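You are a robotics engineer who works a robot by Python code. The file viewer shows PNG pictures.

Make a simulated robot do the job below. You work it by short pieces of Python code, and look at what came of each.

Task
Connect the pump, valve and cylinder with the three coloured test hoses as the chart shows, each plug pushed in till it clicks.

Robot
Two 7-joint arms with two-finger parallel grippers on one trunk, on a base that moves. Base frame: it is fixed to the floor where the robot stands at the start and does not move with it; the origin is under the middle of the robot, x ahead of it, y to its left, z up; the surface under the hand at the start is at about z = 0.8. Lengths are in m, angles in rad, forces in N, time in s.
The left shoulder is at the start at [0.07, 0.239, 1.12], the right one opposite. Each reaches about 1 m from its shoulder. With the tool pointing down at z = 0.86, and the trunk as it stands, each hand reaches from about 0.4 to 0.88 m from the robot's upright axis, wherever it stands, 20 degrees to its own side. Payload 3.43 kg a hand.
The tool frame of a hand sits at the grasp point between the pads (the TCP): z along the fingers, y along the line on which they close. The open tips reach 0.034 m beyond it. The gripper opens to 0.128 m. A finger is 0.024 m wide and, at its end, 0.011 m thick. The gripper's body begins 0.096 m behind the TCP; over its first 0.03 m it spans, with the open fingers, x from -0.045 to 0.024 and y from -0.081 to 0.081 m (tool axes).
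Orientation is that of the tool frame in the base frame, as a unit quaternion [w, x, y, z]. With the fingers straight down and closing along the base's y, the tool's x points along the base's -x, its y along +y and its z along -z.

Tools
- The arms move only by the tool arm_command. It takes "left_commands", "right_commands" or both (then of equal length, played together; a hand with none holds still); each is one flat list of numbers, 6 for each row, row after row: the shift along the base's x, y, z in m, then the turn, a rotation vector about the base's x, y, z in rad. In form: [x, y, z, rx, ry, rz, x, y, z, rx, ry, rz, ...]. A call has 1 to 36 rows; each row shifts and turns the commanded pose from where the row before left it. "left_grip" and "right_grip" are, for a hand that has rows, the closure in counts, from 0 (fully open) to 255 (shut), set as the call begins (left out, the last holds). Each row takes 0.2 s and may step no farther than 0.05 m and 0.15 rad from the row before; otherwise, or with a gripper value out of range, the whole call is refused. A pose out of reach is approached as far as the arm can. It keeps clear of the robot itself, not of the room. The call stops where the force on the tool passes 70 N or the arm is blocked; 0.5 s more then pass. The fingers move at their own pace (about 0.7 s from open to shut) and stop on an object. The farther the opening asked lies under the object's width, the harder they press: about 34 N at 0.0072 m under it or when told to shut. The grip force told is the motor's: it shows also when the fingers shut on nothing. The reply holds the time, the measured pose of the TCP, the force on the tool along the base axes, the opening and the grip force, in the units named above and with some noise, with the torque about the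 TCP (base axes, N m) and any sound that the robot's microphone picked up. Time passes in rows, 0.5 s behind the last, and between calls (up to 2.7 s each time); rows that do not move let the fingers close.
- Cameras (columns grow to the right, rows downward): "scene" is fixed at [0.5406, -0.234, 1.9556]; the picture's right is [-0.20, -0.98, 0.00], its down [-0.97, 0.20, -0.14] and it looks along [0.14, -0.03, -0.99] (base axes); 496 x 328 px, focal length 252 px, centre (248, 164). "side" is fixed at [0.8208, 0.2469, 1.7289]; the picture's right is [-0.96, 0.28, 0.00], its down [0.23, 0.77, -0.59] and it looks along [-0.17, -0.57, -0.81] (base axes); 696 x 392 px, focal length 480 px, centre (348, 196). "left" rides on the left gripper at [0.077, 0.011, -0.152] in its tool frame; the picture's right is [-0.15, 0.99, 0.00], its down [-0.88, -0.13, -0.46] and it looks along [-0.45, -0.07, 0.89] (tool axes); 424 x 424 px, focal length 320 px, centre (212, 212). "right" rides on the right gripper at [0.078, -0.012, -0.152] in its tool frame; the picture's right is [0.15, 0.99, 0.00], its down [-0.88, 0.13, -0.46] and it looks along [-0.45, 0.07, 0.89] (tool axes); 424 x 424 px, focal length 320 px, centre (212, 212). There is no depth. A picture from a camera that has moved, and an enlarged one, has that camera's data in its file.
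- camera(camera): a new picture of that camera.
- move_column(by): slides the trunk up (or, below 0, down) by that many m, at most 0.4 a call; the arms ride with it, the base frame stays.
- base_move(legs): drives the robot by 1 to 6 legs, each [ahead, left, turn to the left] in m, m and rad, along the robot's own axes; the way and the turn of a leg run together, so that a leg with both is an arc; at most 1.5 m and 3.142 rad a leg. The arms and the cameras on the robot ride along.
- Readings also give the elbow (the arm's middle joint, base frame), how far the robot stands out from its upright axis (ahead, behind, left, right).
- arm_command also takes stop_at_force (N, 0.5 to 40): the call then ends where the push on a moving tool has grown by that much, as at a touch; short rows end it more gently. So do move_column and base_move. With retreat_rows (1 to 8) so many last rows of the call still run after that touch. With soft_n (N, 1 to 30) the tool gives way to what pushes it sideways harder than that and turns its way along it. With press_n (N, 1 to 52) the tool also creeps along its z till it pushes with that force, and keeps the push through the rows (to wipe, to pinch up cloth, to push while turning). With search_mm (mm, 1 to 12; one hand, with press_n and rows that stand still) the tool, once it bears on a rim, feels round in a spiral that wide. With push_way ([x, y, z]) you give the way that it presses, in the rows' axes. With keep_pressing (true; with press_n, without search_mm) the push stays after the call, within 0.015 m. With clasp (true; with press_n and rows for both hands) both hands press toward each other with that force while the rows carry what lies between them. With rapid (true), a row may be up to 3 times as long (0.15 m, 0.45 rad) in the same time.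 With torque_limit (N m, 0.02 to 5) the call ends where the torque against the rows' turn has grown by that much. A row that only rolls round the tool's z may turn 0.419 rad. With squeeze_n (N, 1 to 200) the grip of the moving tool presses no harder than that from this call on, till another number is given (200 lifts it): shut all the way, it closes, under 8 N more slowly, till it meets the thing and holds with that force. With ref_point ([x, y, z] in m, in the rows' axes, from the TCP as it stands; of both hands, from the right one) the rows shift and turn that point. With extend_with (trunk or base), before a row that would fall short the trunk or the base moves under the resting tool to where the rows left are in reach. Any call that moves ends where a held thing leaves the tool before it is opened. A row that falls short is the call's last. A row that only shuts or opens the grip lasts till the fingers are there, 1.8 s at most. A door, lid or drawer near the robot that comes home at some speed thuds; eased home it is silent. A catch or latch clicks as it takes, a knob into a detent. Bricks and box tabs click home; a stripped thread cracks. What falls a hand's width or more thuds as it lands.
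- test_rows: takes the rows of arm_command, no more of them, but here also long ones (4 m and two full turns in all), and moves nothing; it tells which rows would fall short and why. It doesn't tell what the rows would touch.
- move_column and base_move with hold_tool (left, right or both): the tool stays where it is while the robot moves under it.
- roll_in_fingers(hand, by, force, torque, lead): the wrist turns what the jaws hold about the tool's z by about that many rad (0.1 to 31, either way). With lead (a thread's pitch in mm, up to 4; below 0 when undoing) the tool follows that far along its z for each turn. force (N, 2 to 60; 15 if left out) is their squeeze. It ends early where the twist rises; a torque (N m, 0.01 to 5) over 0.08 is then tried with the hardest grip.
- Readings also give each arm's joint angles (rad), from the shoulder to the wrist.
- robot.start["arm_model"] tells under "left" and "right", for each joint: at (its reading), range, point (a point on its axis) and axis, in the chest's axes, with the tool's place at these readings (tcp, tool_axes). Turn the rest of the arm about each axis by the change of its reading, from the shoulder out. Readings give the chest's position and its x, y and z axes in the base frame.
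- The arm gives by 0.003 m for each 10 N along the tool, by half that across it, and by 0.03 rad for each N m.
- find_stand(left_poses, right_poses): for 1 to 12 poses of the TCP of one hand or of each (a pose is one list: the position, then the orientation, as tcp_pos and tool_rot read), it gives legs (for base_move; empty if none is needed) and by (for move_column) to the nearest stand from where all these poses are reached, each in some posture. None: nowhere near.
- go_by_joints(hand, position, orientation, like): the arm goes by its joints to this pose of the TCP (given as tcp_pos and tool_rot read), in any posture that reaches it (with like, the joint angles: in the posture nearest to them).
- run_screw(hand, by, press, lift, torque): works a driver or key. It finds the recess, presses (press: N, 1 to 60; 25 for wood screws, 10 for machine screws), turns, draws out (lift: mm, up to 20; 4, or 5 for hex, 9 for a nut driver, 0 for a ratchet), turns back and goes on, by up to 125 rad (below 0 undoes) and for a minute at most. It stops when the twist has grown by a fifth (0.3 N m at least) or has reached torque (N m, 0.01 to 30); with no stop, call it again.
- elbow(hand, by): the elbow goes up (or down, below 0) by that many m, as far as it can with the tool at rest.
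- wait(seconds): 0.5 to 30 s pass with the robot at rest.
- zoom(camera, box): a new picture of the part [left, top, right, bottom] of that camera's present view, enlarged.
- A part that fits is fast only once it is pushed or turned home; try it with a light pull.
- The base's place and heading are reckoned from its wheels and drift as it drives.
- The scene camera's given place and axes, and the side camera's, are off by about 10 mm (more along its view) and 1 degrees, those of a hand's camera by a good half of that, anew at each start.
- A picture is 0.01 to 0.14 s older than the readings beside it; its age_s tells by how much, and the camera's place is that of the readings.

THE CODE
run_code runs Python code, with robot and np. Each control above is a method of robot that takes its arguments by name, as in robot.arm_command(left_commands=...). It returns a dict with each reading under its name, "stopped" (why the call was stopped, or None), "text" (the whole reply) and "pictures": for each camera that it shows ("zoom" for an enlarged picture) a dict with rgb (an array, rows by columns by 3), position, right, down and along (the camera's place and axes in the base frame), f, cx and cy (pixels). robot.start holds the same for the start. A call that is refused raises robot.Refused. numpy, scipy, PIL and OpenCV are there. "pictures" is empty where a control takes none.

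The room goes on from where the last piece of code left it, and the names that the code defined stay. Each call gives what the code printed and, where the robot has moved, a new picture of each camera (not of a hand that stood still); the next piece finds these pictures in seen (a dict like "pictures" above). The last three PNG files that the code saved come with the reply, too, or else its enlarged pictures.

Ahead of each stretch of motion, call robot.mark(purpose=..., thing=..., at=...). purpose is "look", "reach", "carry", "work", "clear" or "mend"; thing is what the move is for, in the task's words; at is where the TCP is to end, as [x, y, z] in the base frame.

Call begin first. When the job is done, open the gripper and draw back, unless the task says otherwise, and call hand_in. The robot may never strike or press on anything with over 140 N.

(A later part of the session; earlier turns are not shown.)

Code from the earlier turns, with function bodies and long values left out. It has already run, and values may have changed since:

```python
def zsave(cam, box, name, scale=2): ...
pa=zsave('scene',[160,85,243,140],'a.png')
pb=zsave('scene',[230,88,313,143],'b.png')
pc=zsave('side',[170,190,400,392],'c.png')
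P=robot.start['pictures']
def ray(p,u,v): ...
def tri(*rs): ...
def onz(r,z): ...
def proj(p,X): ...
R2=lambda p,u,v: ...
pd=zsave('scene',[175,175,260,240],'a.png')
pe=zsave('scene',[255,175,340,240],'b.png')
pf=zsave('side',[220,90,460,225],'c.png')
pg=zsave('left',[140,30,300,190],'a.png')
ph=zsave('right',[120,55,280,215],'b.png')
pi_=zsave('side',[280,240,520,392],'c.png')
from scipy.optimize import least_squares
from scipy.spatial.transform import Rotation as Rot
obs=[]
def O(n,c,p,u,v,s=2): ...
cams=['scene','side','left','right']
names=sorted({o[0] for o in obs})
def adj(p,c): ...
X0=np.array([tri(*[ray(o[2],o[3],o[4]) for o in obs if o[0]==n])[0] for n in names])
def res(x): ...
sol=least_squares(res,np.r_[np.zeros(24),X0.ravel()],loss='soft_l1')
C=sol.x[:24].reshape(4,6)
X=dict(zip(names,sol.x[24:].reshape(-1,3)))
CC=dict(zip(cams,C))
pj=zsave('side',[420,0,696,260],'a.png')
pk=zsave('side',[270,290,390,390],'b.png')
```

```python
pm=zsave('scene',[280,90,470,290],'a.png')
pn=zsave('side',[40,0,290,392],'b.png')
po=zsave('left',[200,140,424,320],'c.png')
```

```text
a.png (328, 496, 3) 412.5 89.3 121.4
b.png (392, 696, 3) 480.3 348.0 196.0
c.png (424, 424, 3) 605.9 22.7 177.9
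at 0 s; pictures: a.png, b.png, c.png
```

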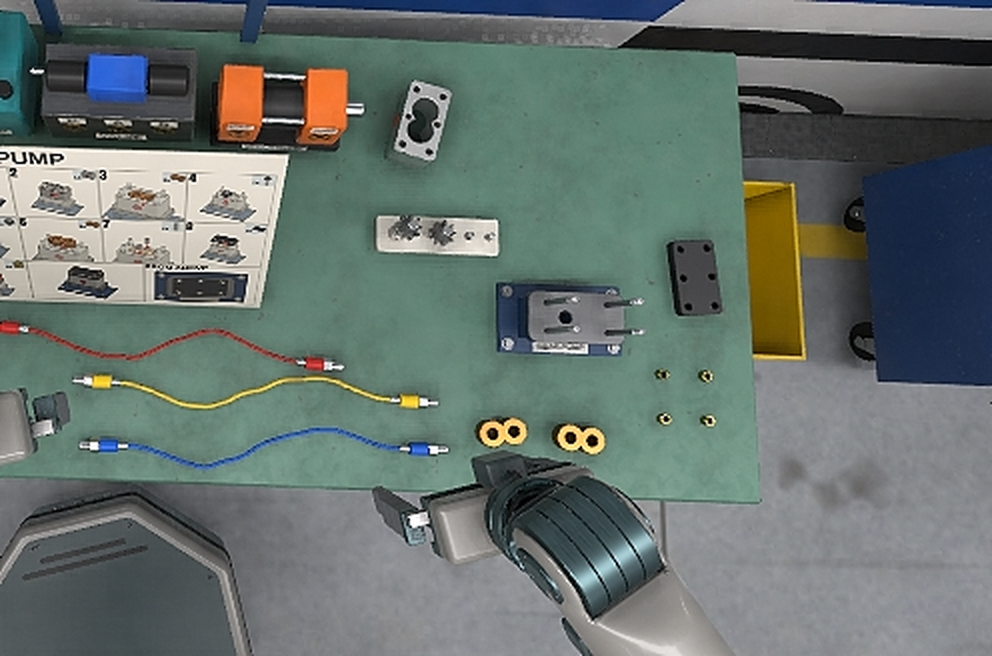

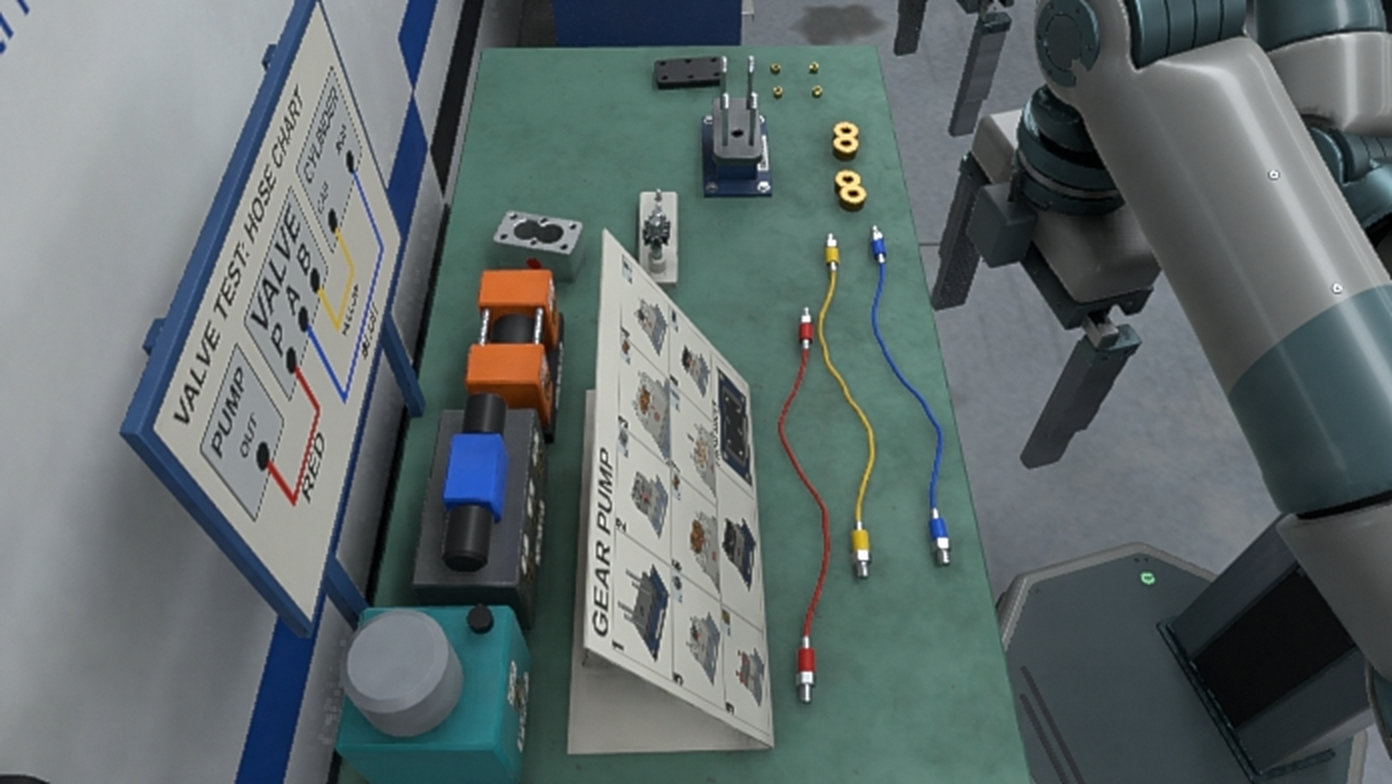

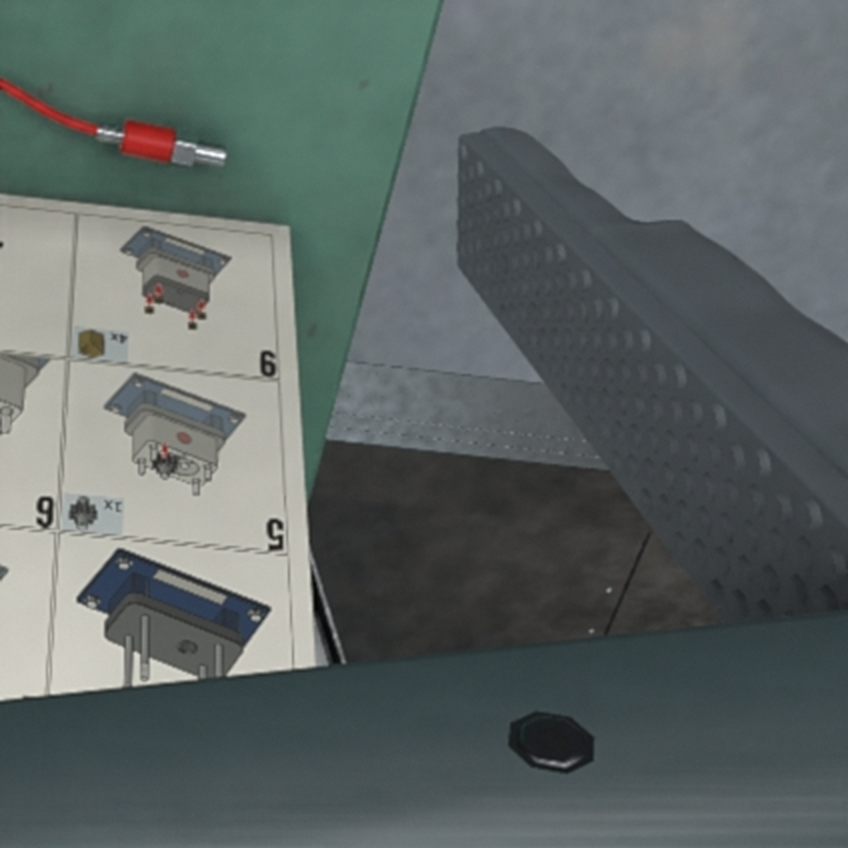

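```python
O('tFR','scene',pm,759,500);O('tFR','side',pj,616,69)
O('tBR','scene',pm,736,53);O('tBR','side',pn,482,49)
O('ptfl','scene',pa,116,441);O('ptfl','side',pc,556,712)
O('motor','scene',pa,212,168);O('motor','side',pc,353,542)
O('gear1','scene',pm,402,222);O('gear1','side',pf,625,122)
O('bush','scene',pm,492,434);O('bush','side',pf,1198,39)
O('chTL','scene',P['scene'],159,34,1);O('chTL','side',pn,135,430)
O('chBL','scene',P['scene'],183.5,85,1);O('chBL','side',pn,308,632)
O('solFL','scene',pa,720,378);O('solFL','side',pc,548,232)
O('cylFL','scene',pb,370,470);O('cylFL','side',pf,284,587)
O('cylFR','scene',pb,827,480);O('cylFR','side',pf,319,264)
names=sorted({o[0] for o in obs})
X0=np.array([tri(*[ray(adj(o[2],CC[o[1]]),o[3],o[4]) for o in obs if o[0]==n])[0] for n in names])
def res2(x):
    r=list(res(x[:-2])); X=dict(zip(names,x[24:-2].reshape(-1,3))); zt,zp=x[-2:]
    for n in ['tFR','tBR','vbl']: r.append((X[n][2]-zt)/0.001)
    for n in ['cBL','cBR']: r.append((X[n][2]-zt-0.003)/0.001)
    for n in ['rL','yL','bL','rR','yR','bR']: r.append((X[n][2]-zt-0.0115)/0.001)
    for n in ['OUT','P','A','B','CAP','ROD']: r.append((X[n][2]-zp)/0.002)
    r.append((X['cTL'][2]-X['cTR'][2])/0.001)
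    return np.array(r)
sol=least_squares(res2,np.r_[C.ravel(),X0.ravel(),0.79,0.855],loss='soft_l1')
C=sol.x[:24].reshape(4,6); X=dict(zip(names,sol.x[24:-2].reshape(-1,3))); CC=dict(zip(cams,C))
print(C.round(4),sol.x[-2:],sol.cost)
d=X['cBL']-X['cBR']; th=np.arctan2(-d[0],d[1]); print('card yaw',np.degrees(th))
d=X['OUT']-X['ROD']; print('ports yaw',np.degrees(np.arctan2(-d[0],d[1])))
d=X['tBR']-X['tFR']; print('table yaw',np.degrees(np.arctan2(d[1],d[0])))
Rb=Rot.from_euler('z',th).as_matrix()
for n in names: print(n,X[n].round(4),(Rb.T@X[n]).round(4))
zt=sol.x[-2]
S=lambda p,c: adj(p,CC[c])
for nm,uv in [('baseBL',(333,681)),('rib',(391,339))]: print(nm,(Rb.T@onz(R2(S(pk,'side'),*uv),zt+0.003)).round(4))
print('table front',(Rb.T@onz(R2(S(pd,'scene'),500,617),zt)).round(4),'left',(Rb.T@onz(R2(S(pd,'scene'),8,100),zt)).round(4))
for nm,p,uv in [('rLtip',pd,(196,140)),('hex0',pd,(231,143)),('hex1',pd,(255,146)),('sl1',pd,(313,152)),('fer',pd,(342,155)),('rRtip',pe,(503,270)),('hex0',pe,(469,267)),('hex1',pe,(444,264)),('sl1',pe,(386,257)),('fer',pe,(357,254)),('slA',pe,(415,243)),('slB',pe,(412,280))]:
    print(nm,(Rb.T@onz(R2(S(p,'scene'),*uv),zt+0.0115)).round(4))
```

```text
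[[-0.0112 -0.0054 -0.0122 -0.0174 -0.0003 -0.0316]
 [-0.0007  0.01   -0.0027  0.0013 -0.0068  0.0016]
 [-0.0008 -0.0002  0.0077 -0.0081  0.0004 -0.0013]
 [ 0.0041 -0.0004 -0.001  -0.0007 -0.0019  0.0004]] [0.79674783 0.8604532 ] 46.40256904080447
card yaw -15.028960187658488
ports yaw -15.614477600192034
table yaw -16.216540089749245
A [ 0.8468 -0.2521  0.862 ] [ 0.8832 -0.0239  0.862 ]
B [ 0.8308 -0.3098  0.8611] [ 0.8828 -0.0837  0.8611]
CAP [ 0.8043 -0.407   0.8597] [ 0.8823 -0.1845  0.8597]
OUT [ 0.8978 -0.0722  0.8579] [0.8859 0.1631 0.8579]
P [ 0.8634 -0.1945  0.8612] [0.8843 0.0361 0.8612]
ROD [ 0.7744 -0.5139  0.8601] [ 0.8812 -0.2955  0.8601]
bL [ 0.4386 -0.1412  0.8086] [ 0.4603 -0.0227  0.8086]
bLf [ 0.4324 -0.1654  0.8049] [ 0.4605 -0.0477  0.8049]
bR [ 0.3371 -0.547   0.8079] [ 0.4674 -0.4409  0.8079]
bRf [ 0.3436 -0.5225  0.806 ] [ 0.4673 -0.4156  0.806 ]
bush [ 0.3348 -0.645   0.8181] [ 0.4906 -0.5362  0.8181]
cBL [0.6814 0.0231 0.8   ] [0.6521 0.199  0.8   ]
cBR [ 0.5717 -0.3857  0.8002] [ 0.6521 -0.2242  0.8002]
cTL [ 0.8266 -0.0154  1.0621] [0.8024 0.1994 1.0621]
cTR [ 0.7168 -0.4241  1.0624] [ 0.8023 -0.2237  1.0624]
chBL [ 1.0341 -0.1142  1.0014] [1.0283 0.1579 1.0014]
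chTL [ 1.0358 -0.1137  1.2901] [1.0299 0.1587 1.2901]
cylFL [ 0.8132 -0.3821  0.9037] [ 0.8844 -0.1582  0.9037]
cylFR [ 0.7706 -0.5407  0.9026] [ 0.8844 -0.3224  0.9026]
gear1 [ 0.6315 -0.5748  0.9108] [ 0.759  -0.3914  0.9108]
knob [ 0.9107 -0.1198  0.9347] [0.9106 0.1204 0.9347]
motor [ 0.9752 -0.077   0.9929] [0.9618 0.1785 0.9929]
ptfl [ 0.917  -0.0117  0.9191] [0.8887 0.2265 0.9191]
rL [ 0.6239 -0.0448  0.8083] [0.6142 0.1186 0.8083]
rLf [ 0.6161 -0.0685  0.8048] [0.6128 0.0936 0.8048]
rR [ 0.4797 -0.4381  0.8079] [ 0.5769 -0.2987  0.8079]
rRf [ 0.4888 -0.4143  0.8059] [ 0.5795 -0.2734  0.8059]
solFL [ 0.88   -0.2237  0.9517] [0.9079 0.0121 0.9517]
tBR [ 0.7722 -1.1602  0.7965] [ 1.0467 -0.9203  0.7965]
tFR [ 0.1605 -0.9823  0.797 ] [ 0.4097 -0.9071  0.797 ]
vbl [ 0.8764 -0.1574  0.7964] [0.8872 0.0752 0.7964]
vtl [ 0.8772 -0.1583  0.9006] [0.8882 0.0746 0.9006]
yL [ 0.5236 -0.1513  0.8085] [ 0.545  -0.0104  0.8085]
yLf [ 0.5166 -0.1753  0.8049] [ 0.5444 -0.0353  0.8049]
yR [ 0.4014 -0.5513  0.8079] [ 0.5306 -0.4284  0.8079]
yRf [ 0.409  -0.5272  0.8065] [ 0.5317 -0.4031  0.8065]
baseBL [0.8456 0.2    0.7997]
rib [0.8356 0.1164 0.7997]
table front [0.4142 0.0152 0.7967] left [0.6335 0.2457 0.7967]
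rLtip [0.6175 0.158  0.8082]
hex0 [0.6166 0.1425 0.8082]
hex1 [0.6156 0.1317 0.8082]
sl1 [0.6137 0.106  0.8082]
fer [0.6127 0.0931 0.8082]
rRtip [ 0.5742 -0.338   0.8082]
hex0 [ 0.5751 -0.3228  0.8082]
hex1 [ 0.5761 -0.3117  0.8082]
sl1 [ 0.5785 -0.2859  0.8082]
fer [ 0.5794 -0.273   0.8082]
slA [ 0.585  -0.2987  0.8082]
slB [ 0.5687 -0.2975  0.8082]
at 0 s; pictures: none, as the robot has not moved
```

```python
AM=robot.start['arm_model']
def fk(h,q,full=False):
    m=AM[h]; R=np.eye(3); t=np.zeros(3); pts=[]; axs=[]
    for i in range(7):
        p=np.array(m['point'][i]); a=np.array(m['axis'][i]); a=a/np.linalg.norm(a)
        pts.append(R@p+t); axs.append(R@a)
        Ri=Rot.from_rotvec(a*(q[i]-m['at'][i])).as_matrix()
        t=R@(p-Ri@p)+t; R=R@Ri
    pos=R@np.array(m['tcp'])+t; Rt=R@np.array(m['tool_axes']).T
    return (pos,Rt,np.array(pts),np.array(axs)) if full else (pos,Rt)
def ik(h,pos,Rt,q0,iters=100):
    lo,hi=np.array(AM[h]['range']).T; q=np.array(q0,float); mid=(lo+hi)/2
    for it in range(iters):
        p,R,pts,axs=fk(h,q,True)
        e=np.r_[pos-p,Rot.from_matrix(Rt@R.T).as_rotvec()*0.3]
        J=np.vstack([np.cross(axs,p-pts).T,axs.T*0.3])
        Ji=J.T@np.linalg.inv(J@J.T+1e-4*np.eye(6))
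        x=(q-mid)/(hi-lo)*2
        dq=Ji@e+(np.eye(7)-Ji@J)@(-0.15*x**5)
        n=np.abs(dq).max()
        if n>0.25: dq*=0.25/n
        q=np.clip(q+dq,lo+0.01,hi-0.01)
        if it>15 and np.linalg.norm(e)<1e-4 and n<2e-3: break
    return q,np.linalg.norm(e),np.minimum(q-lo,hi-q).min()
TH=np.radians(-15.3); Rb=Rot.from_euler('z',TH).as_matrix()
B2W=lambda v: Rb@np.array(v,float); W2B=lambda v: Rb.T@np.array(v,float)
R0=np.diag([-1.,1,-1])
def Rplug(yaw,tilt,roll=0):
    # plug points along bench yaw (deg); wrist leans back along hose by tilt; bench frame
    return Rot.from_euler('z',yaw,degrees=True).as_matrix()@Rot.from_euler('x',roll,degrees=True).as_matrix()@Rot.from_euler('y',-tilt,degrees=True).as_matrix()@R0
print(Rplug(0,15).round(2))
sl=np.array([0.15,0,0.262]); sl/=np.linalg.norm(sl); cn=np.array([sl[2],0,-sl[0]]) # slope up, back normal
def Rcard(a,sgn=1):
    z=-sl*np.cos(np.radians(a))+np.array([0,-1.,0])*np.sin(np.radians(a)); y=sgn*cn; x=np.cross(y,z)
    return np.c_[x,y,z]
print(Rcard(35,1).round(2))
def tochest(p,R,base,cz):
    Rh=Rot.from_euler('z',base[2],degrees=True).as_matrix()
    return Rh.T@(np.array(p)-[base[0],base[1],cz]),Rh.T@R
qL=np.array(robot.start['left_joint angles']);qR=np.array(robot.start['right_joint angles'])
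for base in [(0.10,0,0),(0.10,-0.05,0),(0.10,0,-10),(0.10,0.05,0),(0.1,-0.05,-10)]:
  for cz in [1.12,1.2]:
    out=[]
    for a in [20,35,45]:
        for s in(1,-1):
            p,R=tochest([0.802,-0.012,1.062],Rcard(a,s),base,cz)
            q,e,m=ik('left',p,R,qL); out.append((a,s,round(e,3),round(m,2),round(q[3],2)))
    print(base,cz,[tuple(float(x) for x in o) for o in out])
```

```text
[[-0.97  0.    0.26]
 [ 0.    1.    0.  ]
 [-0.26  0.   -0.97]]
[[-0.28  0.87 -0.41]
 [ 0.82  0.   -0.57]
 [-0.5  -0.5  -0.71]]
(0.1, 0, 0) 1.12 [(20.0, 1.0, 0.312, 0.01, 0.2), (20.0, -1.0, 0.022, 0.06, 0.39), (35.0, 1.0, 0.234, 0.01, 0.63), (35.0, -1.0, 0.0, 0.27, 0.62), (45.0, 1.0, 0.201, 0.01, 0.82), (45.0, -1.0, 0.0, 0.44, 0.82)]
(0.1, 0, 0) 1.2 [(20.0, 1.0, 0.311, 0.01, 0.37), (20.0, -1.0, 0.001, 0.08, 0.29), (35.0, 1.0, 0.247, 0.01, 0.71), (35.0, -1.0, 0.0, 0.36, 0.7), (45.0, 1.0, 0.223, 0.01, 0.87), (45.0, -1.0, 0.0, 0.51, 0.86)]
(0.1, -0.05, 0) 1.12 [(20.0, 1.0, 0.332, 0.01, 0.24), (20.0, -1.0, 0.014, 0.01, 0.29), (35.0, 1.0, 0.236, 0.01, 0.69), (35.0, -1.0, 0.0, 0.25, 0.69), (45.0, 1.0, 0.205, 0.01, 0.86), (45.0, -1.0, 0.0, 0.4, 0.85)]
(0.1, -0.05, 0) 1.2 [(20.0, 1.0, 0.304, 0.01, 0.49), (20.0, -1.0, 0.0, 0.14, 0.51), (35.0, 1.0, 0.25, 0.01, 0.77), (35.0, -1.0, 0.0, 0.34, 0.76), (45.0, 1.0, 0.229, 0.01, 0.9), (45.0, -1.0, 0.0, 0.47, 0.89)]
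(0.1, 0, -10) 1.12 [(20.0, 1.0, 0.22, 0.01, 0.73), (20.0, -1.0, 0.0, 0.19, 0.77), (35.0, 1.0, 0.168, 0.01, 0.99), (35.0, -1.0, 0.0, 0.39, 0.98), (45.0, 1.0, 0.149, 0.01, 1.11), (45.0, -1.0, 0.0, 0.54, 1.11)]
(0.1, 0, -10) 1.2 [(20.0, 1.0, 0.22, 0.01, 0.86), (20.0, -1.0, 0.0, 0.29, 0.86), (35.0, 1.0, 0.189, 0.01, 1.04), (35.0, -1.0, 0.0, 0.47, 1.04), (45.0, 1.0, 0.176, 0.01, 1.14), (45.0, -1.0, 0.0, 0.61, 1.14)]
(0.1, 0.05, 0) 1.12 [(20.0, 1.0, 0.267, 0.01, 0.3), (20.0, -1.0, 0.02, 0.09, 0.37), (35.0, 1.0, 0.243, 0.01, 0.51), (35.0, -1.0, 0.0, 0.26, 0.49), (45.0, 1.0, 0.202, 0.01, 0.76), (45.0, -1.0, 0.0, 0.46, 0.75)]
(0.1, 0.05, 0) 1.2 [(20.0, 1.0, 0.32, 0.01, 0.22), (20.0, -1.0, 0.013, 0.01, 0.04), (35.0, 1.0, 0.251, 0.01, 0.61), (35.0, -1.0, 0.0, 0.36, 0.6), (45.0, 1.0, 0.223, 0.01, 0.8), (45.0, -1.0, 0.0, 0.53, 0.8)]
(0.1, -0.05, -10) 1.12 [(20.0, 1.0, 0.226, 0.01, 0.79), (20.0, -1.0, 0.0, 0.18, 0.85), (35.0, 1.0, 0.175, 0.01, 1.02), (35.0, -1.0, 0.0, 0.36, 1.02), (45.0, 1.0, 0.155, 0.01, 1.13), (45.0, -1.0, 0.0, 0.5, 1.13)]
(0.1, -0.05, -10) 1.2 [(20.0, 1.0, 0.227, 0.01, 0.91), (20.0, -1.0, 0.0, 0.28, 0.93), (35.0, 1.0, 0.196, 0.01, 1.07), (35.0, -1.0, 0.0, 0.44, 1.07), (45.0, 1.0, 0.183, 0.01, 1.16), (45.0, -1.0, 0.0, 0.57, 1.16)]
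at 0 s; pictures: none, as the robot has not moved
```

```python
TILT=15
def tcp_for(sleeve,R,dz=0.028): return np.array(sleeve)-R[:,2]*dz
ports=dict(OUT=0.163,P=0.036,A=-0.024,B=-0.084,CAP=-0.1845,ROD=-0.2955)
tests=[]
for k,u in ports.items():
    R=Rplug(0,TILT); tests.append((k,tcp_for([0.862,u,0.86],R),R))
for k,p,y in [('rR',(0.577,-0.299),-96),('rL',(0.614,0.119),86),('yR',(0.53,-0.428),-92),('yL',(0.545,-0.01),88),('bR',(0.467,-0.441),-90),('bL',(0.46,-0.023),90),('bR2',(0.55,-0.32),-133),('bL2',(0.52,-0.09),146)]:
    R=Rplug(y,TILT); tests.append((k,tcp_for([p[0],p[1],0.807],R),R))
for base in [(0.10,0,0),(0.10,0.05,0),(0.10,0.0,10),(0.10,0.1,0)]:
  for cz in [1.12,1.2,1.28]:
    out=[]
    p,R=tochest(tests[3][1],tests[3][2],base,cz); q0,_,_=ik('right',p,R,qR)
    for k,p,R in tests:
        p,R=tochest(p,R,base,cz)
        q,e,m=ik('right',p,R,q0); out.append(f"{k}:{e:.3f}/{m:.2f}/{q[3]:.1f}/{q[6]:.1f}")
    print(base,cz,' '.join(out))
```

```text
(0.1, 0, 0) 1.12 OUT:0.459/0.01/1.5/1.5 P:0.328/0.01/1.5/1.3 A:0.268/0.01/1.5/1.2 B:0.209/0.01/1.5/1.1 CAP:0.115/0.01/1.4/0.9 ROD:0.025/0.01/1.4/0.7 rR:0.009/0.01/2.2/3.0 rL:0.268/0.01/2.0/0.3 yR:0.000/0.24/2.3/2.8 yL:0.114/0.01/2.2/0.3 bR:0.000/0.07/2.4/2.8 bL:0.109/0.01/2.5/0.6 bR2:0.083/0.01/2.2/3.0 bL2:0.057/0.01/2.2/-1.2
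(0.1, 0, 0) 1.2 OUT:0.489/0.01/1.5/1.6 P:0.363/0.01/1.5/1.4 A:0.306/0.01/1.5/1.3 B:0.251/0.01/1.5/1.2 CAP:0.167/0.01/1.5/1.0 ROD:0.094/0.01/1.4/0.7 rR:0.060/0.01/2.1/3.0 rL:0.321/0.01/2.0/0.4 yR:0.000/0.07/2.2/2.9 yL:0.181/0.01/2.2/0.5 bR:0.000/0.10/2.4/2.9 bL:0.182/0.01/2.5/0.8 bR2:0.141/0.01/2.1/3.0 bL2:0.124/0.01/2.1/-1.1
(0.1, 0, 0) 1.28 OUT:0.531/0.01/1.5/1.7 P:0.412/0.01/1.5/1.5 A:0.359/0.01/1.5/1.4 B:0.309/0.01/1.5/1.3 CAP:0.236/0.01/1.5/1.1 ROD:0.177/0.01/1.4/0.8 rR:0.168/0.01/2.1/3.0 rL:0.385/0.01/2.0/0.6 yR:0.089/0.01/2.1/3.0 yL:0.261/0.01/2.2/0.7 bR:0.090/0.01/2.3/3.0 bL:0.268/0.01/2.4/1.0 bR2:0.217/0.01/2.0/3.0 bL2:0.204/0.01/2.1/-1.0
(0.1, 0.05, 0) 1.12 OUT:0.407/0.01/1.5/1.4 P:0.278/0.01/1.5/1.2 A:0.219/0.01/1.5/1.1 B:0.161/0.01/1.5/1.0 CAP:0.072/0.01/1.4/0.8 ROD:0.006/0.01/1.4/0.6 rR:0.000/0.09/2.2/2.9 rL:0.213/0.01/2.0/0.2 yR:0.000/0.30/2.2/2.6 yL:0.057/0.01/2.3/0.2 bR:0.000/0.14/2.4/2.6 bL:0.052/0.01/2.5/0.5 bR2:0.055/0.01/2.1/3.0 bL2:0.007/0.01/2.2/-1.3
(0.1, 0.05, 0) 1.2 OUT:0.439/0.01/1.5/1.5 P:0.316/0.01/1.5/1.3 A:0.260/0.01/1.5/1.2 B:0.208/0.01/1.5/1.1 CAP:0.131/0.01/1.4/0.9 ROD:0.076/0.01/1.4/0.6 rR:0.023/0.01/2.1/3.0 rL:0.269/0.01/2.0/0.3 yR:0.000/0.14/2.2/2.7 yL:0.130/0.01/2.2/0.4 bR:0.000/0.21/2.3/2.7 bL:0.130/0.01/2.5/0.7 bR2:0.103/0.01/2.1/3.0 bL2:0.080/0.01/2.1/-1.2
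(0.1, 0.05, 0) 1.28 OUT:0.483/0.01/1.5/1.7 P:0.368/0.01/1.5/1.4 A:0.318/0.01/1.5/1.3 B:0.271/0.01/1.5/1.2 CAP:0.205/0.01/1.4/1.0 ROD:0.162/0.01/1.3/0.6 rR:0.137/0.01/2.0/3.0 rL:0.338/0.01/2.0/0.5 yR:0.056/0.01/2.1/2.9 yL:0.217/0.01/2.2/0.6 bR:0.038/0.01/2.2/2.9 bL:0.223/0.01/2.4/0.9 bR2:0.181/0.01/2.0/3.0 bL2:0.167/0.01/2.1/-1.1
(0.1, 0.0, 10) 1.12 OUT:0.345/0.01/1.4/1.4 P:0.203/0.01/1.5/1.3 A:0.136/0.01/1.5/1.2 B:0.071/0.01/1.5/1.1 CAP:0.000/0.05/1.6/1.0 ROD:0.000/0.14/1.6/0.8 rR:0.031/0.01/2.3/3.0 rL:0.171/0.01/2.0/0.3 yR:0.000/0.14/2.4/2.7 yL:0.027/0.01/2.3/0.4 bR:0.010/0.01/2.5/2.6 bL:0.077/0.01/2.5/0.8 bR2:0.098/0.01/2.3/3.0 bL2:0.000/0.06/2.3/-1.1
(0.1, 0.0, 10) 1.2 OUT:0.379/0.01/1.4/1.5 P:0.245/0.01/1.5/1.4 A:0.185/0.01/1.5/1.3 B:0.126/0.01/1.5/1.2 CAP:0.040/0.01/1.6/1.1 ROD:0.000/0.01/1.5/0.8 rR:0.061/0.01/2.2/3.0 rL:0.231/0.01/2.0/0.5 yR:0.000/0.15/2.3/2.8 yL:0.106/0.01/2.3/0.6 bR:0.000/0.06/2.5/2.6 bL:0.139/0.01/2.5/1.0 bR2:0.184/0.01/2.2/3.0 bL2:0.049/0.01/2.2/-1.0
(0.1, 0.0, 10) 1.28 OUT:0.426/0.01/1.5/1.7 P:0.303/0.01/1.5/1.5 A:0.250/0.01/1.5/1.4 B:0.199/0.01/1.5/1.3 CAP:0.129/0.01/1.5/1.2 ROD:0.086/0.01/1.5/0.9 rR:0.164/0.01/2.2/3.0 rL:0.304/0.01/2.0/0.7 yR:0.038/0.01/2.2/3.0 yL:0.198/0.01/2.2/0.9 bR:0.017/0.01/2.3/3.0 bL:0.225/0.01/2.5/1.1 bR2:0.246/0.01/2.1/3.0 bL2:0.144/0.01/2.2/-0.9
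(0.1, 0.1, 0) 1.12 OUT:0.355/0.01/1.5/1.3 P:0.228/0.01/1.5/1.1 A:0.171/0.01/1.5/1.0 B:0.116/0.01/1.4/0.9 CAP:0.033/0.01/1.4/0.7 ROD:0.000/0.01/1.3/0.5 rR:0.000/0.21/2.1/2.8 rL:0.158/0.01/2.0/0.1 yR:0.000/0.37/2.1/2.4 yL:0.008/0.01/2.3/0.1 bR:0.000/0.23/2.3/2.3 bL:0.021/0.01/2.5/0.4 bR2:0.030/0.01/2.1/3.0 bL2:0.000/0.07/2.2/-1.4
(0.1, 0.1, 0) 1.2 OUT:0.389/0.01/1.5/1.4 P:0.269/0.01/1.5/1.2 A:0.217/0.01/1.5/1.1 B:0.168/0.01/1.5/1.0 CAP:0.100/0.01/1.4/0.8 ROD:0.071/0.01/1.3/0.5 rR:0.000/0.02/2.1/2.9 rL:0.218/0.01/2.0/0.2 yR:0.000/0.23/2.1/2.6 yL:0.080/0.01/2.2/0.2 bR:0.000/0.29/2.2/2.5 bL:0.079/0.01/2.5/0.6 bR2:0.059/0.01/2.0/3.0 bL2:0.039/0.01/2.1/-1.4
(0.1, 0.1, 0) 1.28 OUT:0.436/0.01/1.5/1.6 P:0.326/0.01/1.5/1.3 A:0.278/0.01/1.5/1.2 B:0.236/0.01/1.5/1.1 CAP:0.181/0.01/1.4/0.8 ROD:0.159/0.01/1.3/0.5 rR:0.102/0.01/2.0/3.0 rL:0.292/0.01/2.0/0.4 yR:0.025/0.01/2.0/2.7 yL:0.175/0.01/2.2/0.5 bR:0.000/0.04/2.1/2.7 bL:0.180/0.01/2.4/0.8 bR2:0.133/0.01/1.9/3.0 bL2:0.132/0.01/2.1/-1.3
at 0 s; pictures: none, as the robot has not moved
```

```python
rng=np.random.default_rng(0)
def allik(h,p,R,n=25):
    lo,hi=np.array(AM[h]['range']).T; out=[]
    for i in range(n):
        q,e,m=ik(h,p,R,rng.uniform(lo,hi),150)
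        if e<1e-3 and not any(np.abs(q-o[0]).max()<0.4 for o in out): out.append((q,m))
    return sorted(out,key=lambda o:-o[1])
p,R=tochest(tests[3][1],tests[3][2],(0.1,0.05,0),1.2)
for q,m in allik('right',p,R): print(q.round(2),round(m,2),fk('right',q,True)[2][3].round(2))
p,R=tochest([0.802,-0.012,1.062],Rcard(35,-1),(0.1,0.05,0),1.2)
for q,m in allik('left',p,R): print('L',q.round(2),round(m,2),fk('left',q,True)[2][3].round(2))
```

```text
[ 1.5   0.42 -1.7   1.35 -1.82  1.26 -2.15] 0.75 [ 0.47 -0.38 -0.03]
[ 1.44  0.42 -1.59  1.35  1.26 -1.32  0.97] 0.68 [ 0.47 -0.38 -0.05]
[ 1.18  0.37 -1.11  1.35  0.94 -1.6   0.83] 0.4 [ 0.45 -0.36 -0.14]
L [ 1.59  0.04 -1.51  0.6  -0.83  1.65 -0.79] 0.36 [0.5  0.22 0.01]
L [ 1.51  0.02 -1.2   0.6   2.02 -1.74  2.41] 0.27 [ 0.5   0.22 -0.01]
at 0 s; pictures: none, as the robot has not moved
```

```python
qn=np.array([1.44,0.42,-1.59,1.35,1.26,-1.32,0.97])
for base in [(0.10,0,0),(0.10,0.05,0),(0.10,0.1,0),(0.08,0.05,0)]:
  for cz in [1.12,1.2]:
    out=[]
    p,R=tochest(tests[3][1],tests[3][2],base,cz); q0,_,_=ik('right',p,R,qn)
    print(base,cz)
    for k,p,R in tests:
        p,R=tochest(p,R,base,cz)
        q,e,m=ik('right',p,R,q0); out.append(f"{k}:{e:.3f}/{m:.2f}")
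        if base==(0.10,0.05,0) and cz==1.12: print('   ',k,q.round(2),fk('right',q,True)[2][3].round(2))
    print(' '.join(out))
```

```text
(0.1, 0, 0) 1.12
OUT:0.000/0.13 P:0.000/0.48 A:0.000/0.58 B:0.000/0.59 CAP:0.000/0.61 ROD:0.000/0.63 rR:0.000/0.02 rL:0.000/0.59 yR:0.000/0.24 yL:0.000/0.31 bR:0.000/0.07 bL:0.000/0.07 bR2:0.155/0.01 bL2:0.000/0.36
(0.1, 0, 0) 1.2
OUT:0.000/0.11 P:0.000/0.47 A:0.000/0.60 B:0.000/0.65 CAP:0.000/0.68 ROD:0.000/0.71 rR:0.000/0.07 rL:0.000/0.59 yR:0.000/0.30 yL:0.000/0.37 bR:0.000/0.14 bL:0.000/0.13 bR2:0.115/0.01 bL2:0.000/0.42
(0.1, 0.05, 0) 1.12
    OUT [ 1.56 -0.11 -1.56  0.9   1.33 -1.43  1.03] [ 0.49 -0.16 -0.  ]
    P [ 1.56  0.19 -1.58  1.23  1.34 -1.43  1.05] [ 0.49 -0.29 -0.  ]
    A [ 1.56  0.32 -1.58  1.32  1.35 -1.42  1.02] [ 0.48 -0.34 -0.  ]
    B [ 1.56  0.43 -1.57  1.37  1.35 -1.41  0.96] [ 0.47 -0.39 -0.  ]
    CAP [ 1.55  0.61 -1.55  1.41  1.36 -1.39  0.82] [ 0.44 -0.45 -0.01]
    ROD [ 1.53  0.76 -1.52  1.37  1.39 -1.37  0.62] [ 0.4  -0.51 -0.01]
    rR [ 1.52  0.99 -1.69  2.17  1.39 -1.7   2.86] [ 0.33 -0.58 -0.01]
    rL [ 1.46  0.31 -1.6   1.89  1.43 -1.28  0.09] [ 0.48 -0.34 -0.04]
    yR [ 1.41  1.34 -1.58  2.22  1.29 -1.67  2.49] [ 0.19 -0.65 -0.02]
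    yL [ 1.45  0.64 -1.61  2.26  1.4  -1.28  0.09] [ 0.43 -0.47 -0.04]
    bR [ 1.21  1.49 -1.4   2.37  1.25 -1.66  2.46] [ 0.13 -0.66 -0.02]
    bL [ 1.42  0.66 -1.62  2.5   1.31 -1.33  0.28] [ 0.42 -0.47 -0.05]
    bR2 [ 1.52  1.06 -1.68  2.11  1.53 -1.7   2.99] [ 0.3  -0.59 -0.01]
    bL2 [ 1.45  0.75 -1.61  2.18  1.67 -1.41 -1.14] [ 0.4  -0.51 -0.04]
OUT:0.000/0.29 P:0.000/0.58 A:0.000/0.59 B:0.000/0.60 CAP:0.000/0.61 ROD:0.000/0.64 rR:0.000/0.14 rL:0.000/0.62 yR:0.000/0.30 yL:0.000/0.26 bR:0.000/0.14 bL:0.000/0.01 bR2:0.116/0.01 bL2:0.000/0.33
(0.1, 0.05, 0) 1.2
OUT:0.000/0.27 P:0.000/0.58 A:0.000/0.65 B:0.000/0.66 CAP:0.000/0.69 ROD:0.000/0.73 rR:0.000/0.18 rL:0.000/0.68 yR:0.000/0.36 yL:0.000/0.32 bR:0.000/0.21 bL:0.000/0.08 bR2:0.075/0.01 bL2:0.000/0.39
(0.1, 0.1, 0) 1.12
OUT:0.000/0.42 P:0.000/0.59 A:0.000/0.59 B:0.000/0.60 CAP:0.000/0.62 ROD:0.000/0.64 rR:0.000/0.28 rL:0.000/0.55 yR:0.000/0.37 yL:0.000/0.22 bR:0.000/0.23 bL:0.018/0.01 bR2:0.075/0.01 bL2:0.000/0.32
(0.1, 0.1, 0) 1.2
OUT:0.000/0.41 P:0.000/0.64 A:0.000/0.66 B:0.000/0.67 CAP:0.000/0.70 ROD:0.000/0.74 rR:0.000/0.30 rL:0.000/0.60 yR:0.000/0.43 yL:0.000/0.29 bR:0.000/0.29 bL:0.000/0.05 bR2:0.046/0.01 bL2:0.000/0.38
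(0.08, 0.05, 0) 1.12
OUT:0.000/0.24 P:0.000/0.56 A:0.000/0.59 B:0.000/0.60 CAP:0.000/0.62 ROD:0.000/0.64 rR:0.000/0.18 rL:0.000/0.68 yR:0.000/0.34 yL:0.000/0.32 bR:0.000/0.19 bL:0.000/0.07 bR2:0.105/0.01 bL2:0.000/0.39
(0.08, 0.05, 0) 1.2
OUT:0.000/0.22 P:0.000/0.55 A:0.000/0.66 B:0.000/0.67 CAP:0.000/0.70 ROD:0.000/0.73 rR:0.000/0.22 rL:0.000/0.70 yR:0.000/0.41 yL:0.000/0.38 bR:0.000/0.26 bL:0.000/0.14 bR2:0.065/0.01 bL2:0.000/0.45
at 0 s; pictures: none, as the robot has not moved
```

```python
def q2R(q): return Rot.from_quat([q[1],q[2],q[3],q[0]]).as_matrix()
def R2q(R):
    x=Rot.from_matrix(R).as_quat(); return [float(x[3]),float(x[0]),float(x[1]),float(x[2])]
ST=dict(robot.start)
def upd(r):
    global ST
    ST={**ST,**{k:v for k,v in r.items() if k!='pictures'}}; return r
def pose(h): return np.array(ST[h+'_tcp_pos']),q2R(ST[h+'_tool_rot'])
tgt=B2W([0.09,0.05,0]); x0,y0,h0=robot.start['robot x, y, heading']
turn=TH-h0
d=Rot.from_euler('z',-h0-turn/2).as_matrix()@(tgt-[x0,y0,0])/np.sinc(turn/2/np.pi)
print(d,turn)
robot.mark(purpose='reach',thing='gear pump card that stands before the ports',at=[float(v) for v in B2W([0.802,-0.012,1.062])])
r=upd(robot.base_move(legs=[[float(d[0]),float(d[1]),float(turn)]])); print(r['text'])
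r=upd(robot.move_column(by=0.08)); print(r['text'])
```

```text
[0.09394141 0.03683568 0.        ] -0.26803537555513246
t: 2.0
left_tcp_pos: [0.5773, -0.1869, 1.2308]
left_tool_rot: [0.0, 0.133, 0.991, 0.001]
left_wrist_force: [0.2, 1.6, -0.2]
left_wrist_torque: [-0.02, 0.0, -0.04]
left_gripper_width: 0.128
left_grip_force: 0.1
left_joint angles: [2.049, 0.045, -1.269, 1.333, -1.148, 1.965, -1.691]
left_elbow: [0.5873, 0.1242, 1.3256]
right_tcp_pos: [0.3102, -0.5421, 1.136]
right_tool_rot: [-0.001, 0.133, 0.991, 0.001]
right_wrist_force: [-0.3, 0.0, 0.8]
right_wrist_torque: [0.02, 0.0, 0.0]
right_gripper_width: 0.1278
right_grip_force: 0.0
right_joint angles: [0.291, 2.244, -0.077, 2.077, 2.26, -1.482, 0.346]
right_elbow: [-0.0298, -0.5365, 1.3844]
trunk travel left (down, up): [-0.6, 0.34]
robot x, y, heading: [0.0988, 0.0224, -0.267]
stands out: [0.562, 0.299, 0.307, 0.663]
chest position: [0.1001, 0.0203, 1.12]
chest axes: [[0.9645, -0.2642, -0.0025], [0.2642, 0.9645, 0.002], [0.0018, -0.0026, 1.0]]
t: 3.8
left_tcp_pos: [0.5778, -0.1863, 1.3088]
left_tool_rot: [-0.001, 0.132, 0.991, 0.001]
left_wrist_force: [-0.9, -0.7, -0.3]
left_wrist_torque: [-0.03, 0.01, -0.03]
left_gripper_width: 0.128
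left_grip_force: 0.1
left_joint angles: [2.047, 0.045, -1.271, 1.335, -1.148, 1.963, -1.691]
left_elbow: [0.5922, 0.1273, 1.4088]
right_tcp_pos: [0.3127, -0.5412, 1.2145]
right_tool_rot: [-0.001, 0.133, 0.991, 0.001]
right_wrist_force: [-1.3, 1.0, 0.9]
right_wrist_torque: [0.0, 0.0, 0.0]
right_gripper_width: 0.1278
right_grip_force: 0.1
right_joint angles: [0.291, 2.243, -0.079, 2.079, 2.258, -1.478, 0.347]
right_elbow: [-0.0292, -0.5385, 1.4632]
trunk travel left (down, up): [-0.68, 0.26]
robot x, y, heading: [0.0988, 0.0225, -0.267]
stands out: [0.563, 0.299, 0.307, 0.664]
chest position: [0.1019, 0.0194, 1.1998]
chest axes: [[0.9645, -0.2642, -0.003], [0.2642, 0.9645, 0.0021], [0.0024, -0.0028, 1.0]]
at 4 s; pictures: scene, right, left, side
```

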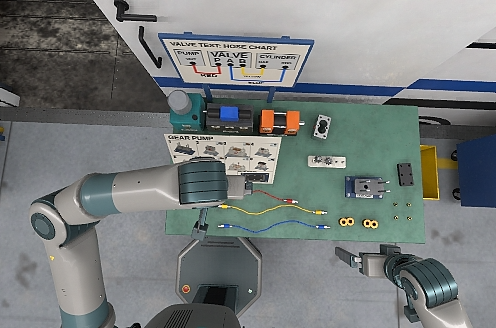

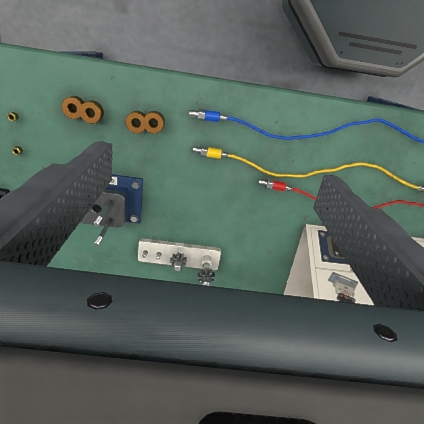

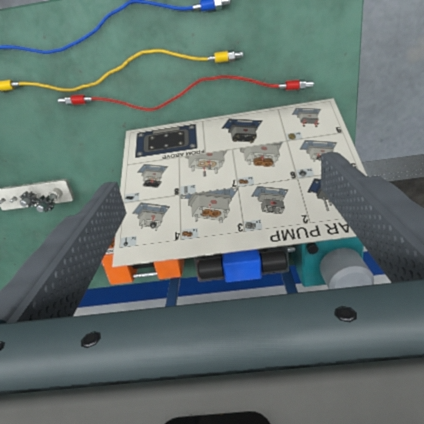

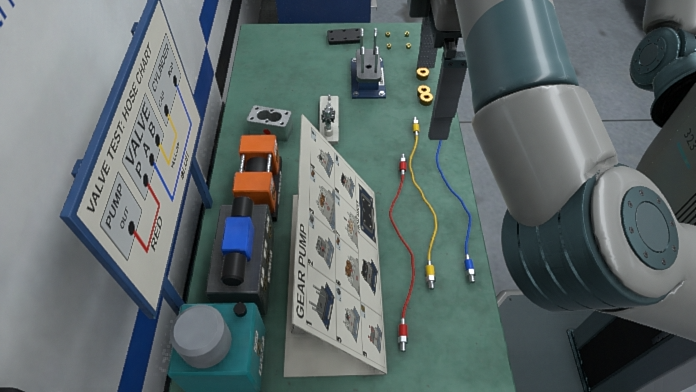

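```python
l1a=zsave('left',[180,30,380,230],'a.png')
l1b=zsave('left',[30,70,230,280],'b.png')
r1a=zsave('right',[170,90,340,260],'c.png')
l1=seen['left']; r1=seen['right']
```

```text
a.png (424, 424, 3) 678.6 67.8 385.8
b.png (424, 424, 3) 646.3 377.6 286.7
c.png (424, 424, 3) 798.4 104.8 304.3
at 4 s; pictures: a.png, b.png, c.png
```

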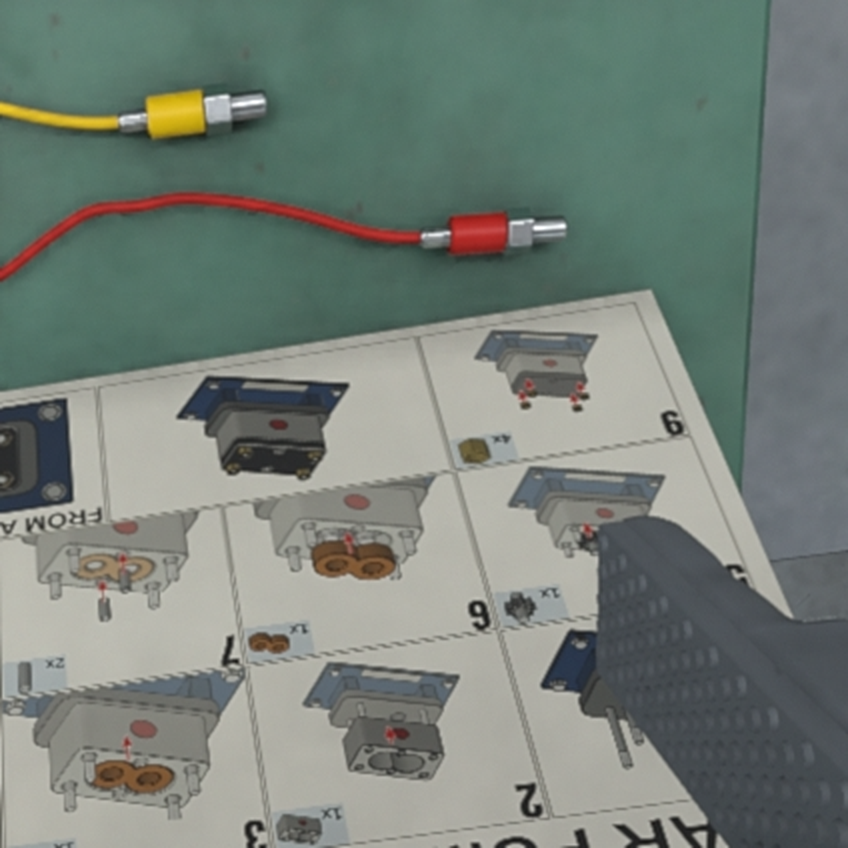

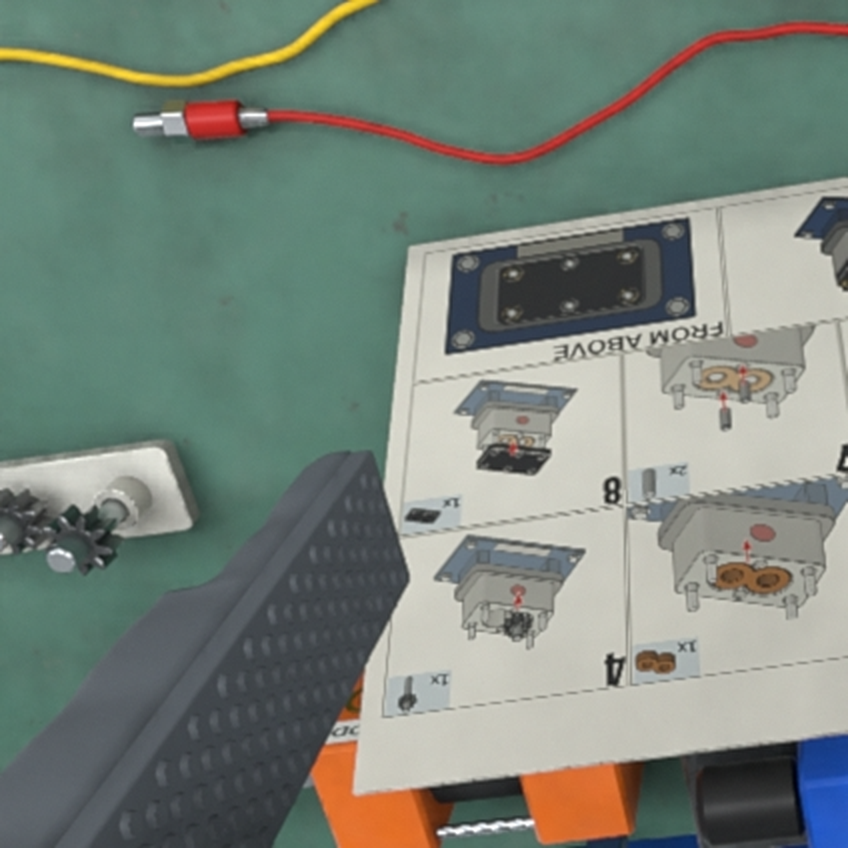

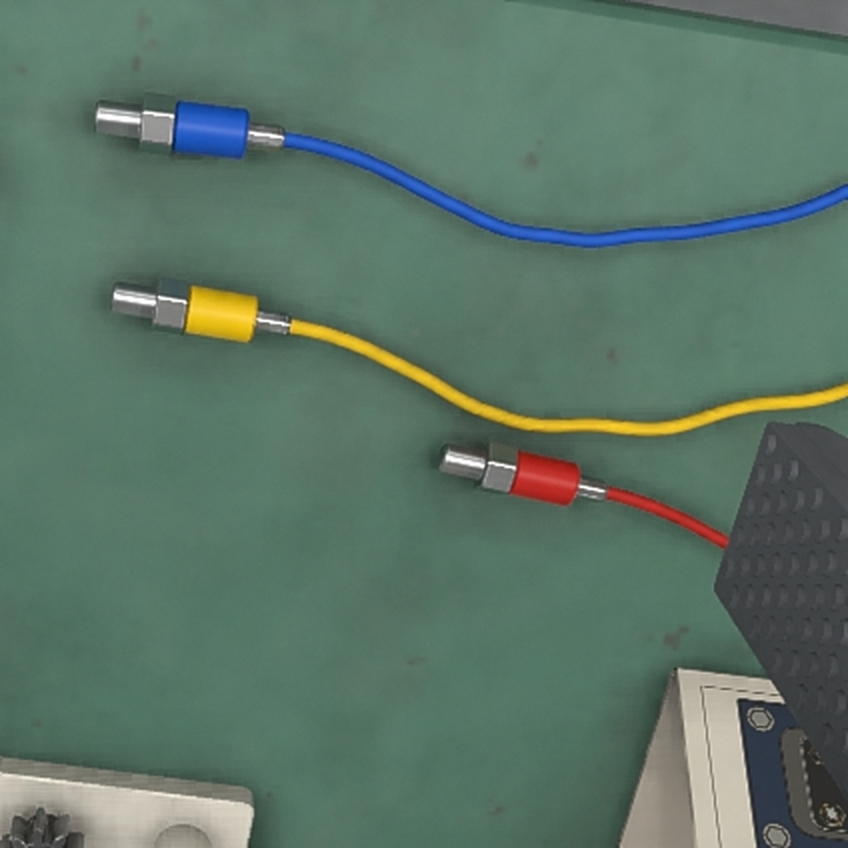

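```python
rfa=zsave('right',[70,130,140,200],'a.png')
rfb=zsave('right',[290,160,360,230],'b.png')
for h in ['left','right']:
    p,R=pose(h); c=seen[h]
    for sx in(1,-1):
        for sy in(1,-1):
            X_=p+R@[0.012*sx,0.064*sy,0.034]
            print(h,sx,sy,proj(c,X_).round(1), (2*proj(rfa if sy<0 else rfb,X_)).round(0) if h=='right' else '')
```

```text
a.png (424, 424, 3) 1938.9 860.1 496.7
b.png (424, 424, 3) 1938.9 -472.5 315.0
left 1 1 [316.4 153.8] 
left 1 -1 [109.  183.4] 
left -1 1 [316.4 190.4] 
left -1 -1 [119.7 217. ] 
right 1 1 [314.2 185.4] [293. 308.]
right 1 -1 [107.9 156.6] [459. 322.]
right -1 1 [303.6 218.7] [165. 711.]
right -1 -1 [107.9 192.8] [459. 761.]
at 4 s; pictures: a.png, b.png
```

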